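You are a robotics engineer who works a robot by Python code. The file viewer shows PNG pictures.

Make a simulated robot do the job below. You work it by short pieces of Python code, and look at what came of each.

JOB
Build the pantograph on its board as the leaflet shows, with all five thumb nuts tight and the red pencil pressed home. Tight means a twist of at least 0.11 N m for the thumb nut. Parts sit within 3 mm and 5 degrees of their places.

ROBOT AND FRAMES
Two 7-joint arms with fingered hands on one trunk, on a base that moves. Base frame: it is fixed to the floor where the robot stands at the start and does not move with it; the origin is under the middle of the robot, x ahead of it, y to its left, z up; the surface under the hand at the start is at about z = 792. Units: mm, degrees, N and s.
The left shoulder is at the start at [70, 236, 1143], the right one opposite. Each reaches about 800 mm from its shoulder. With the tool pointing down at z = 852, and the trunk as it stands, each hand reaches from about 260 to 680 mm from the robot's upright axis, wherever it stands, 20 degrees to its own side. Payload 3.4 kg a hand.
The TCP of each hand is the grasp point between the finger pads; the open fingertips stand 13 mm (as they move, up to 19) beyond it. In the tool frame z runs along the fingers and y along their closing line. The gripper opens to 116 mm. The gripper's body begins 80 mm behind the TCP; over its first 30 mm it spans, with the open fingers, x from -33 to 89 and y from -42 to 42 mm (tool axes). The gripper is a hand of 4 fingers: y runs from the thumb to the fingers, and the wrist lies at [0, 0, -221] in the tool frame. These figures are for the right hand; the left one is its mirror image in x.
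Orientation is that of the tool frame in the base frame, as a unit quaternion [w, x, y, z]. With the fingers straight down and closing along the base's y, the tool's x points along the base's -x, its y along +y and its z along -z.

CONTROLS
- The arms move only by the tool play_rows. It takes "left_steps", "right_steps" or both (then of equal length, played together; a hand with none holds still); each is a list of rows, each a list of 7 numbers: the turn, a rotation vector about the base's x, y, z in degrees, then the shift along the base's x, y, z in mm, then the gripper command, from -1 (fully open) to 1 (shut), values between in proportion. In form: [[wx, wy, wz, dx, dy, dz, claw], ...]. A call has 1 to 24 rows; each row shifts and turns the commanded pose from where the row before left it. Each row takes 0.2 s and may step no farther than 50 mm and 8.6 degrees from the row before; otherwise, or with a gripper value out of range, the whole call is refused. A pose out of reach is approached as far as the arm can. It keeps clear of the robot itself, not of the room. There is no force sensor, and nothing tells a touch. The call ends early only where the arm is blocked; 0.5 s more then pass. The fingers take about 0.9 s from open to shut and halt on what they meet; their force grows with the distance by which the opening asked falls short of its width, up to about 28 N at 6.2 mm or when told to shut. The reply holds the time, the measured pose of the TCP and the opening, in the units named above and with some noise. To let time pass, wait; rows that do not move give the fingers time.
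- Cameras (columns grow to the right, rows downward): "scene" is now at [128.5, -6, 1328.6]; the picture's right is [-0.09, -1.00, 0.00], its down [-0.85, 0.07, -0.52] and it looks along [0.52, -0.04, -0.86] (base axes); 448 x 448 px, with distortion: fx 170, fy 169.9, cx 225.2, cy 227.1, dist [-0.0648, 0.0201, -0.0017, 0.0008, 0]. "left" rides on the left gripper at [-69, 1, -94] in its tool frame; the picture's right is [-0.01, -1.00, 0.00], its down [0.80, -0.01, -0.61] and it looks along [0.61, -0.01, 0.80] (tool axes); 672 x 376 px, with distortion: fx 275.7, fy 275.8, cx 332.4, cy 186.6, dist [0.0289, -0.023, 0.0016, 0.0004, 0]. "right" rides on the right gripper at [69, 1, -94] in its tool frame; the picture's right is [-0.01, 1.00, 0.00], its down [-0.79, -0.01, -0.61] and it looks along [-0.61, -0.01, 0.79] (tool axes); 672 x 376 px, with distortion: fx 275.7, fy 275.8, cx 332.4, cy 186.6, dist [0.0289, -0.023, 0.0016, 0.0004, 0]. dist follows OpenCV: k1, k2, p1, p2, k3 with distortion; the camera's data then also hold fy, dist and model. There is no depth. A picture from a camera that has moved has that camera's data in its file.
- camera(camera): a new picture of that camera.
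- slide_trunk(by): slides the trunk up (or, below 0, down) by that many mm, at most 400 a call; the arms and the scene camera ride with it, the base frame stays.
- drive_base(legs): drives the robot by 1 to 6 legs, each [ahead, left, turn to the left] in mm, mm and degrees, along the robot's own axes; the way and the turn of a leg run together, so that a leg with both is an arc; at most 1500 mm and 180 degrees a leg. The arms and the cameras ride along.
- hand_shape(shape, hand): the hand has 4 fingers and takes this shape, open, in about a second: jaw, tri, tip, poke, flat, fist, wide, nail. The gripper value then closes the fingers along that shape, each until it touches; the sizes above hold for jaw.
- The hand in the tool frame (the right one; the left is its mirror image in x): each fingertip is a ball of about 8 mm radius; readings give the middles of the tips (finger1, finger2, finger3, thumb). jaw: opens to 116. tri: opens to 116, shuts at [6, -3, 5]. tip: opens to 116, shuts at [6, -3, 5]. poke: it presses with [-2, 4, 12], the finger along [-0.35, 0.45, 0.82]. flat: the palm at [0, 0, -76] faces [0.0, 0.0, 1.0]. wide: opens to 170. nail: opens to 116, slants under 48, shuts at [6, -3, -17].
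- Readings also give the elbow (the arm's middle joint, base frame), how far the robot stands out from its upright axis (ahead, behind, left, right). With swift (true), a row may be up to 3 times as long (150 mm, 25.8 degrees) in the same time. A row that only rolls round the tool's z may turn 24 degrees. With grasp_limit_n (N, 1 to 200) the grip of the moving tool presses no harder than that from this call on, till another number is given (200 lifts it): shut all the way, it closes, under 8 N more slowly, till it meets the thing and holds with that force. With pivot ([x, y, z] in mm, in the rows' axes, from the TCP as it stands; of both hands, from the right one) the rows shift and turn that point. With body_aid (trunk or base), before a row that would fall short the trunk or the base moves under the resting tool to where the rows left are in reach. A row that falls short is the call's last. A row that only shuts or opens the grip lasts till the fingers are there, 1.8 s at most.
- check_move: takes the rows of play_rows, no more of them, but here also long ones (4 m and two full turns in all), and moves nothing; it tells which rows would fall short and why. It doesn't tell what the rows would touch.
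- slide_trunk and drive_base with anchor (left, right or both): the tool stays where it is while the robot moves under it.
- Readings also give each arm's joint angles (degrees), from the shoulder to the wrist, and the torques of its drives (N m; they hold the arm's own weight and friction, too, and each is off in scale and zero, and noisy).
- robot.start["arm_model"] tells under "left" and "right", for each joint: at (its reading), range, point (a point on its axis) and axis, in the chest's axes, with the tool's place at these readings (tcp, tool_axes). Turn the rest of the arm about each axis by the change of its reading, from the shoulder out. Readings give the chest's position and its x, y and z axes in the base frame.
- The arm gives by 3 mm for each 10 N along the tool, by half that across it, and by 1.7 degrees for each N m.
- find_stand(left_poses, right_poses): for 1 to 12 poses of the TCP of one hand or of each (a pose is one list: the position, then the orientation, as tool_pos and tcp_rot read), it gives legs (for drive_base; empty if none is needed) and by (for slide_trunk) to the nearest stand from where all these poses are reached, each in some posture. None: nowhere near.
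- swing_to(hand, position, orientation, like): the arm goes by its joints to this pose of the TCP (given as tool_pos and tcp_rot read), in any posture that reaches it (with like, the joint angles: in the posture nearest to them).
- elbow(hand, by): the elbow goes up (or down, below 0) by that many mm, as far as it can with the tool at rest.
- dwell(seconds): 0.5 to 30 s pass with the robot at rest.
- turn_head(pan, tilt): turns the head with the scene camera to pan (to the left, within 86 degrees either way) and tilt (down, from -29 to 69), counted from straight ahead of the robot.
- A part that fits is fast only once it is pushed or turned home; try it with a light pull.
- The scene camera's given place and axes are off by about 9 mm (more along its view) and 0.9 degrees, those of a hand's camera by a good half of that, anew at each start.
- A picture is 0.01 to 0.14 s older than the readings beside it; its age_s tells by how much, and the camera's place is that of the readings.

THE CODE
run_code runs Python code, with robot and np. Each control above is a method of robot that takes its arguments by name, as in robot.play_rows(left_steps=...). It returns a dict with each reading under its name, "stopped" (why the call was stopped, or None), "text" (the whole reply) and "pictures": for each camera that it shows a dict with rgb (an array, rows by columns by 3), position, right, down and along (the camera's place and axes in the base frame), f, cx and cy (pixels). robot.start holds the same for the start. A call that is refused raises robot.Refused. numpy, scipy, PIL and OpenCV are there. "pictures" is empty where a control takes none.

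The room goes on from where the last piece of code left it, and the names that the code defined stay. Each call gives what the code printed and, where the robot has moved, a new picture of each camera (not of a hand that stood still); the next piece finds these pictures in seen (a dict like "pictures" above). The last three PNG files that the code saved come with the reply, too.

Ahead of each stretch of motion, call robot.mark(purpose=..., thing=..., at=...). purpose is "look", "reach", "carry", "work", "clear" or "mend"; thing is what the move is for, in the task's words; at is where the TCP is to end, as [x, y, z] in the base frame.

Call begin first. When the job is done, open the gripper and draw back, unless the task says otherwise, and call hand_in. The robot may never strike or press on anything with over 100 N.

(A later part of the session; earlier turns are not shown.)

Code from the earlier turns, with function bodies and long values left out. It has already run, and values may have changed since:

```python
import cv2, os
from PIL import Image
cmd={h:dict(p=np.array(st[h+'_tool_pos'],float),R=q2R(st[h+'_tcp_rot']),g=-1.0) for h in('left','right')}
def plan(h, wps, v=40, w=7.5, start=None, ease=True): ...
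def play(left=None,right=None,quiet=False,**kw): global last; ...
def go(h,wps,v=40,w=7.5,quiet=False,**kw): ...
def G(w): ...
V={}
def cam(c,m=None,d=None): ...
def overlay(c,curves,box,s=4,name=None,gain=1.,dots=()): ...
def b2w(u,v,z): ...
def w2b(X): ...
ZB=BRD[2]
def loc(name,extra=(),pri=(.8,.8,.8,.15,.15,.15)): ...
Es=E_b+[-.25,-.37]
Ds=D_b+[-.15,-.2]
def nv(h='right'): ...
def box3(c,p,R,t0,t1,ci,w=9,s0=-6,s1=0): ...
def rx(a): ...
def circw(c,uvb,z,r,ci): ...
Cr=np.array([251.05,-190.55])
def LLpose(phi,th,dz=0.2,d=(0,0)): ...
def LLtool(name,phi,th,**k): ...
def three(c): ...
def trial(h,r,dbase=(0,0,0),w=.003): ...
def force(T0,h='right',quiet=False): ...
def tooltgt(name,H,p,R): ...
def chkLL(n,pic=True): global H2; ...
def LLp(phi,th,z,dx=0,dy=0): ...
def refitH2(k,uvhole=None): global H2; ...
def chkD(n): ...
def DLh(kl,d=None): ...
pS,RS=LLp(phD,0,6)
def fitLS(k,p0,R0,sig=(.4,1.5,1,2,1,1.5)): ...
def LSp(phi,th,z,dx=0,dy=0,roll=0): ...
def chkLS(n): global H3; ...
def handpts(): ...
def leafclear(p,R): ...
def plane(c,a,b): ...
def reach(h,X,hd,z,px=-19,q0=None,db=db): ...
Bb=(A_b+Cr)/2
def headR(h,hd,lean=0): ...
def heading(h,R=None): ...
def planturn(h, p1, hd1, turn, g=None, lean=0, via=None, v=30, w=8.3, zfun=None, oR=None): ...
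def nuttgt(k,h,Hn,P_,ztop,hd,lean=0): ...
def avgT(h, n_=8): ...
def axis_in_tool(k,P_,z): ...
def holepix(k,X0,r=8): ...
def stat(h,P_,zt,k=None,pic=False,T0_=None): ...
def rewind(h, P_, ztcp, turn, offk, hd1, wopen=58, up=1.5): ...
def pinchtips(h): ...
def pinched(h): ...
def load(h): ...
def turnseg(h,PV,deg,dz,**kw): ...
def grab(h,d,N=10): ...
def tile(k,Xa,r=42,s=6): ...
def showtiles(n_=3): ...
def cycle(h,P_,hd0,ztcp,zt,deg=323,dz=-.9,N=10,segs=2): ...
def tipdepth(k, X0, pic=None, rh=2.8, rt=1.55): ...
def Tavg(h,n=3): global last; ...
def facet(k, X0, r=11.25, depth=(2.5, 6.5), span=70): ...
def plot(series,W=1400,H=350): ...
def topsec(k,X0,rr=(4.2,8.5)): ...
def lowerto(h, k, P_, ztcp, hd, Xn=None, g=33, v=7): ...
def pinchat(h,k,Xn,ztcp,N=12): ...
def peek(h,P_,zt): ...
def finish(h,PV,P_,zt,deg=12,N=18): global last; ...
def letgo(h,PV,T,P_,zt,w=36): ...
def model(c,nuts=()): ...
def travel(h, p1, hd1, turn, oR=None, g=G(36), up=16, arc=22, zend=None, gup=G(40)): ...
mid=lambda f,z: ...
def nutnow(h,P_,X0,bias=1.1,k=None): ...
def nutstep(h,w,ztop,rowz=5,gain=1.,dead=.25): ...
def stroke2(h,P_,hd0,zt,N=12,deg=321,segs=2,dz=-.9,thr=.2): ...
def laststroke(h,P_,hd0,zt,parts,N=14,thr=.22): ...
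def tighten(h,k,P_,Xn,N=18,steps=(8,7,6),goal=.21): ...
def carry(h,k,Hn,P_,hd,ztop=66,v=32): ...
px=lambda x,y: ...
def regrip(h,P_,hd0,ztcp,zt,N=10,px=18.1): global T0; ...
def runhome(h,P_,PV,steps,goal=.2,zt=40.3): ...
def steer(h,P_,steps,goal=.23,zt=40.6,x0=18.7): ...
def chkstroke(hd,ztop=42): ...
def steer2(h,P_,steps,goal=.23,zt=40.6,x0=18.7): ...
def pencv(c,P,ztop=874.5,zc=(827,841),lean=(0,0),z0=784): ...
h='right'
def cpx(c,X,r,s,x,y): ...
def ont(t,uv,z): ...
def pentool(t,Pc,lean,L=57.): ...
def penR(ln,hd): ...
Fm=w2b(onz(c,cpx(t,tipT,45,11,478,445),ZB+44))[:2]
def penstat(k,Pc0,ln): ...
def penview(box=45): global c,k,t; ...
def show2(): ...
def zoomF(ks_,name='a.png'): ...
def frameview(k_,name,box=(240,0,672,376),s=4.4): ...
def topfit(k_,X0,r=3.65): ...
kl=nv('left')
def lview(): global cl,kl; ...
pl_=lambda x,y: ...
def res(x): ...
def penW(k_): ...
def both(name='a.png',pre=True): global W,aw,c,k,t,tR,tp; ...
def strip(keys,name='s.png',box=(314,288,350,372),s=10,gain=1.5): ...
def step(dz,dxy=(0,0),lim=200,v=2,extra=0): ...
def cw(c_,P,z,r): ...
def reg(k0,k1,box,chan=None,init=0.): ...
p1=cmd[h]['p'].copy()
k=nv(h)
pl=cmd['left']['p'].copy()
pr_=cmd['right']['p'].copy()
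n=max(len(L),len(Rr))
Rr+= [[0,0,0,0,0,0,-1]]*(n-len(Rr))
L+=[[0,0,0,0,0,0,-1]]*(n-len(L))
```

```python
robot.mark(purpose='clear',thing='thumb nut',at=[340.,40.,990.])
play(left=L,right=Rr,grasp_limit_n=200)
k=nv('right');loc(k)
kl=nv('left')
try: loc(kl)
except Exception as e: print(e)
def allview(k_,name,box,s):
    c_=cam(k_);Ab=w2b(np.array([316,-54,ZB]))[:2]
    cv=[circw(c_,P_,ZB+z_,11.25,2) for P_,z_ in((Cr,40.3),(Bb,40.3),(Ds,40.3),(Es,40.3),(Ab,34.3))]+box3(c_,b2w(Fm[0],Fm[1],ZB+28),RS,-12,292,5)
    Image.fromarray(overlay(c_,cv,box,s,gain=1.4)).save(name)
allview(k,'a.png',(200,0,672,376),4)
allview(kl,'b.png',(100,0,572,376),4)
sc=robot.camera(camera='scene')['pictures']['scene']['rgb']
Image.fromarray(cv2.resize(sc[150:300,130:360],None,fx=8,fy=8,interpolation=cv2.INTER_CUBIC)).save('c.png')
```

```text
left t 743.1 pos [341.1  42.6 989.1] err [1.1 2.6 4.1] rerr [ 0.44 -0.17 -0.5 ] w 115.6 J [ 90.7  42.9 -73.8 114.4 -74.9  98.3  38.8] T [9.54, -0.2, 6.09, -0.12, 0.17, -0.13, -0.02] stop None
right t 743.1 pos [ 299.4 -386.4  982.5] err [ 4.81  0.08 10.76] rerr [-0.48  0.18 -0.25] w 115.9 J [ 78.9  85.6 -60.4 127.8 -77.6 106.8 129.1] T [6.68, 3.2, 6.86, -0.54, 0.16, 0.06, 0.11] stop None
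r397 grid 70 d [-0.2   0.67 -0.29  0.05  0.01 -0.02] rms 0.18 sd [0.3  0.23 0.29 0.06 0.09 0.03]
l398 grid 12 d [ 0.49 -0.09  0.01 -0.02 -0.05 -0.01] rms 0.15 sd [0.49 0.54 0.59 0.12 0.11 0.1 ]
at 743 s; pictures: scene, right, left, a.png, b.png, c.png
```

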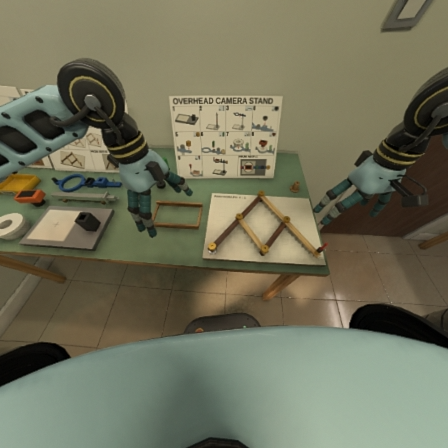

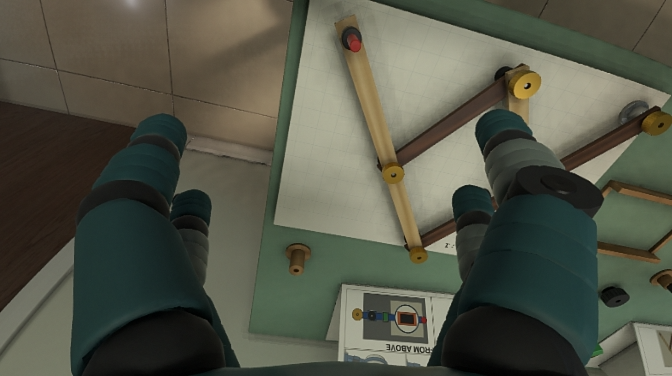

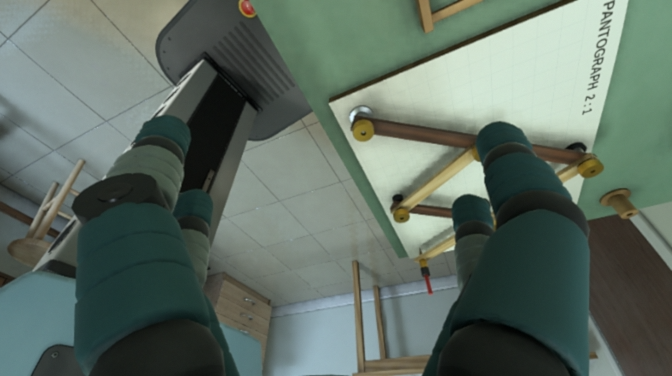

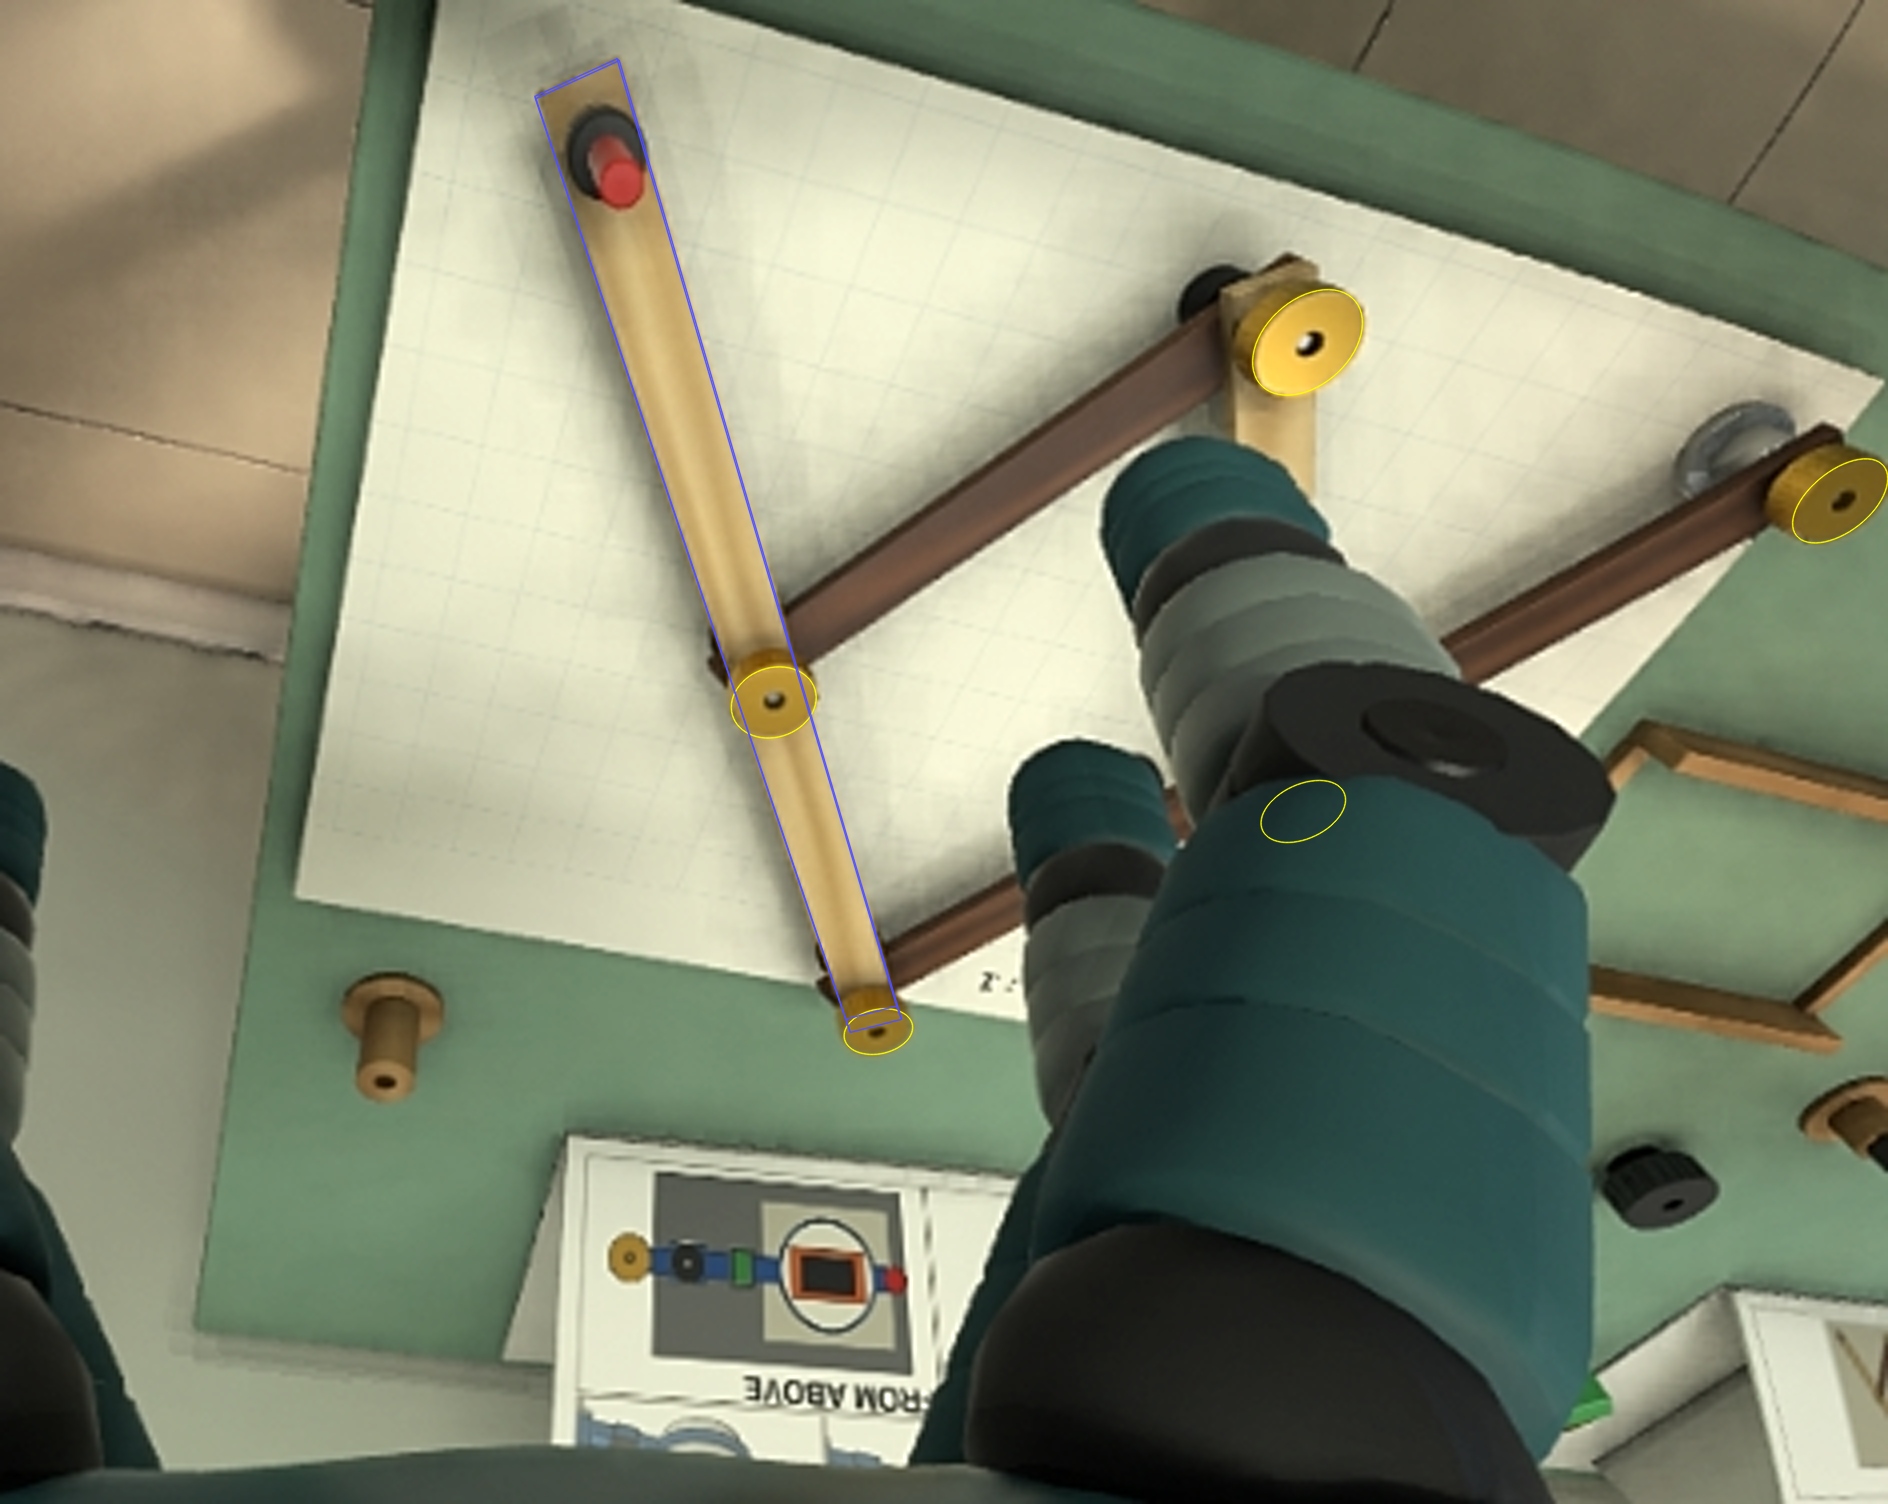

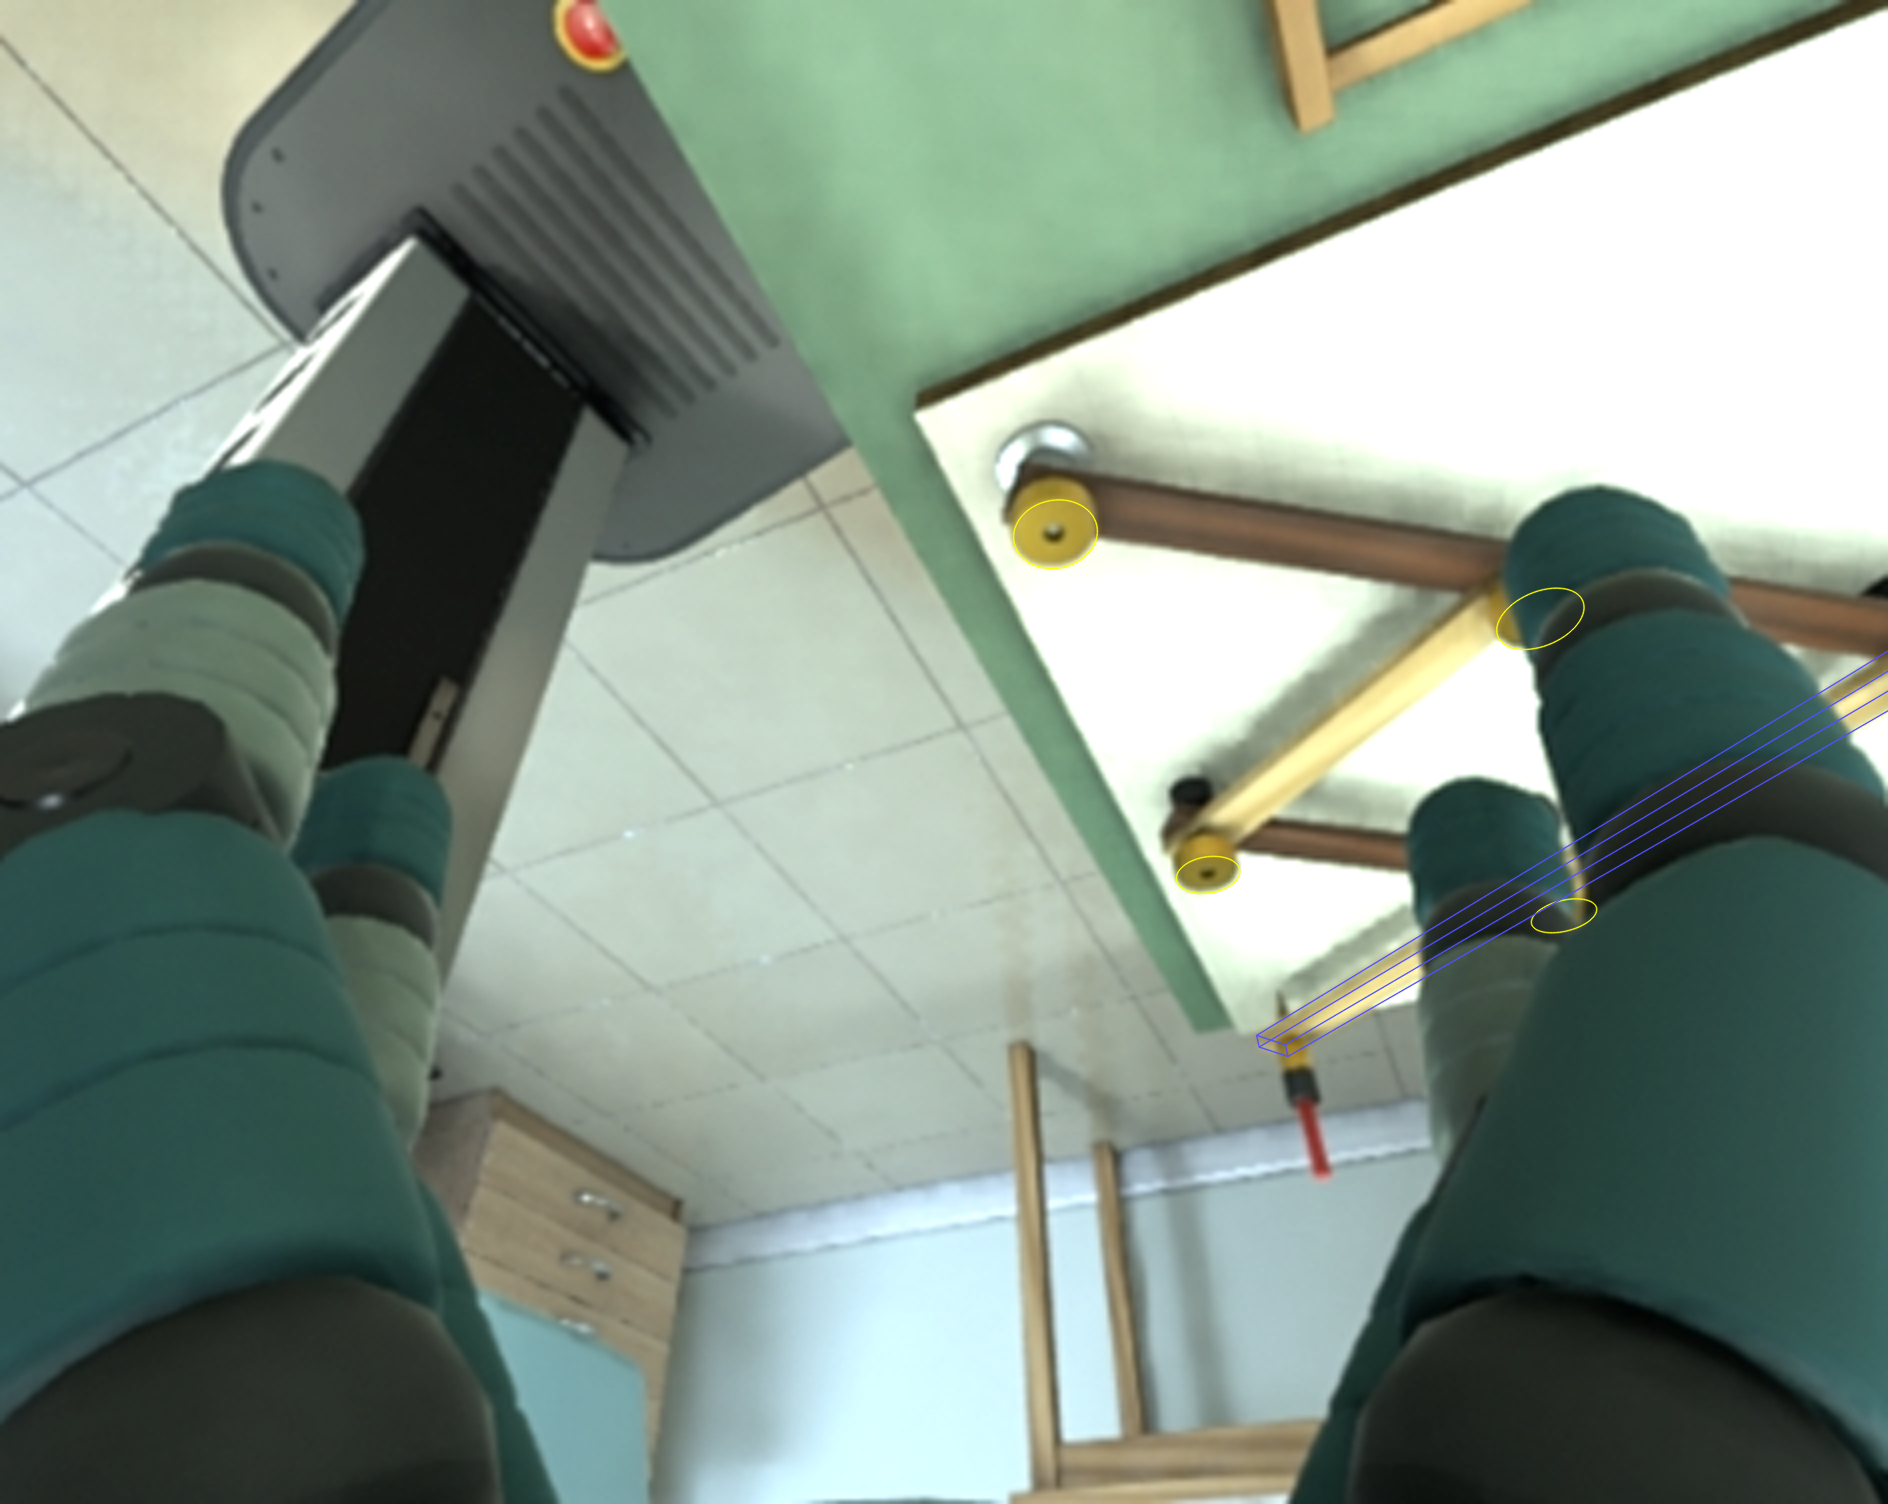

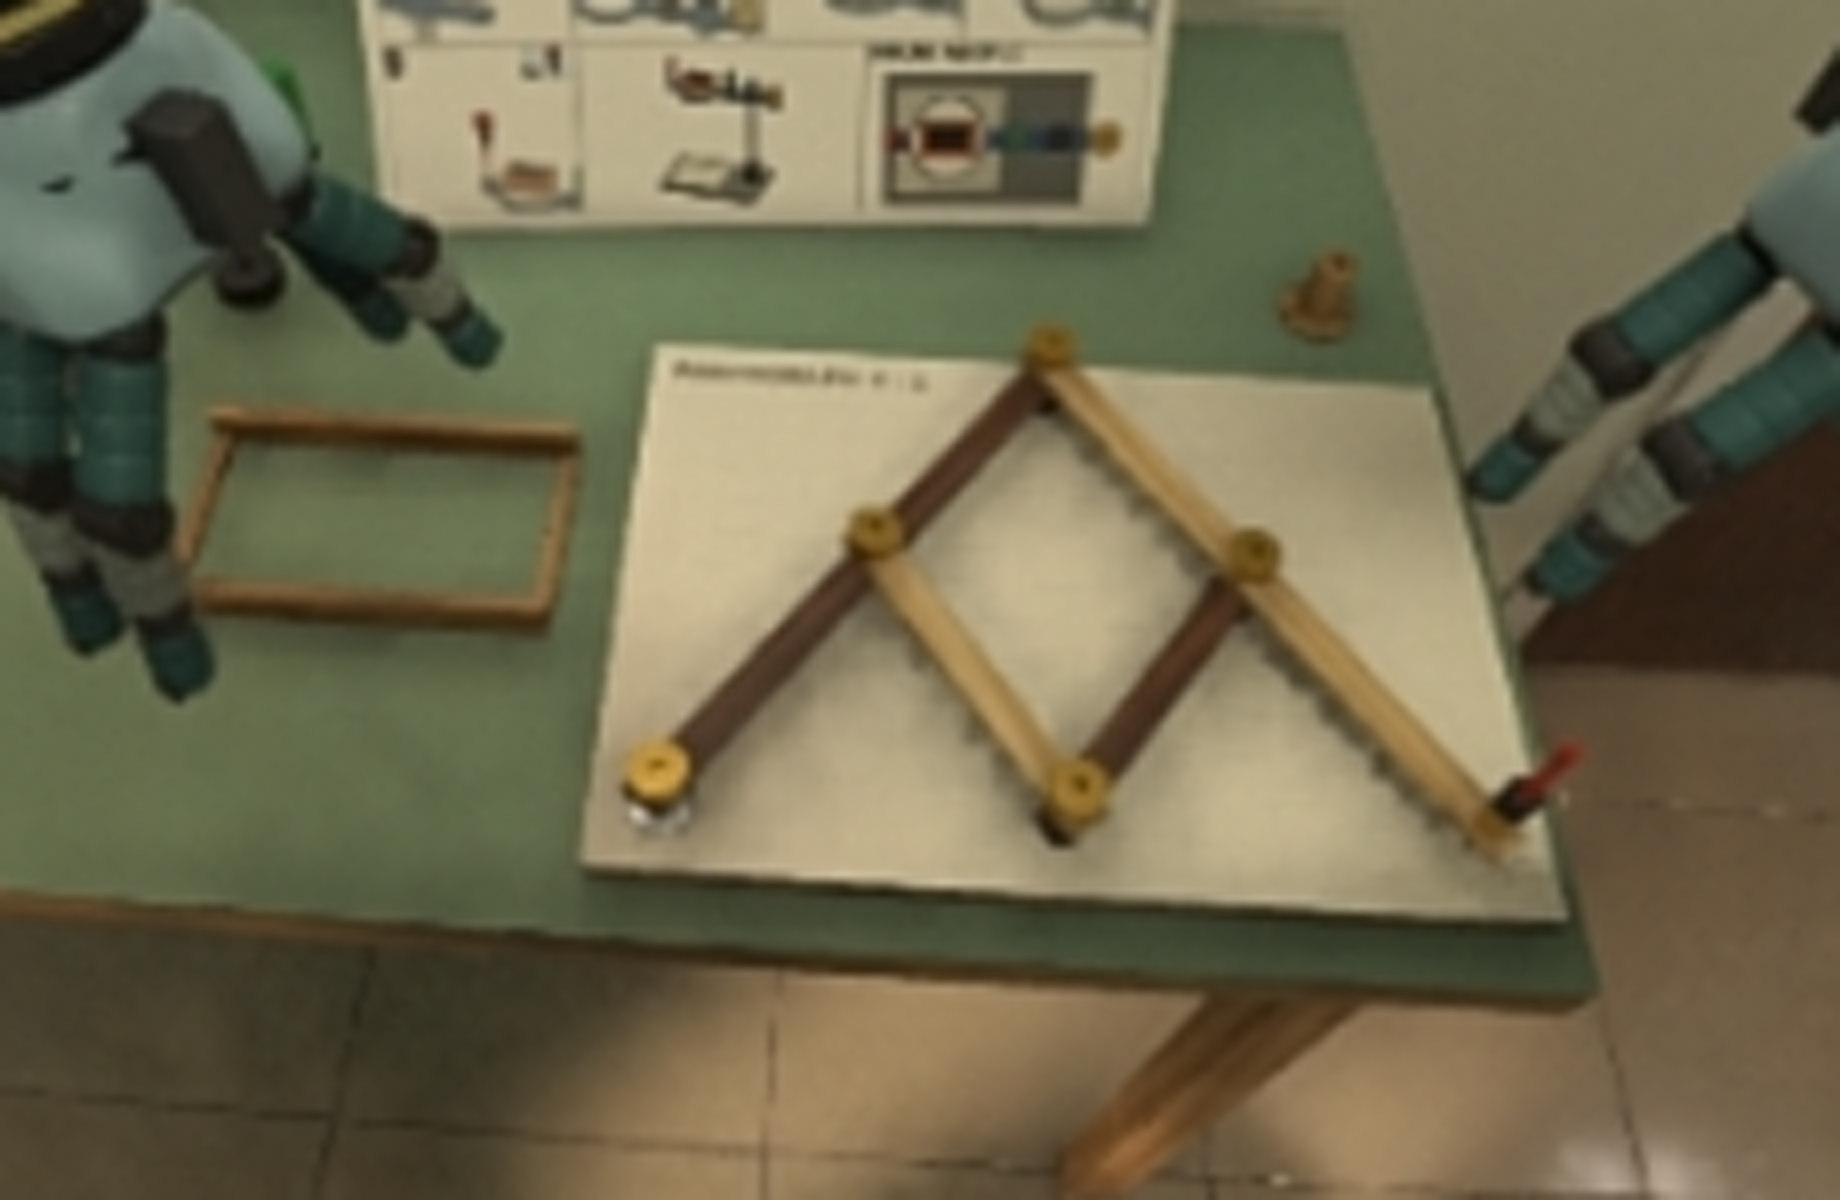

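Request:
hand_in()

```text
Handed in.
```

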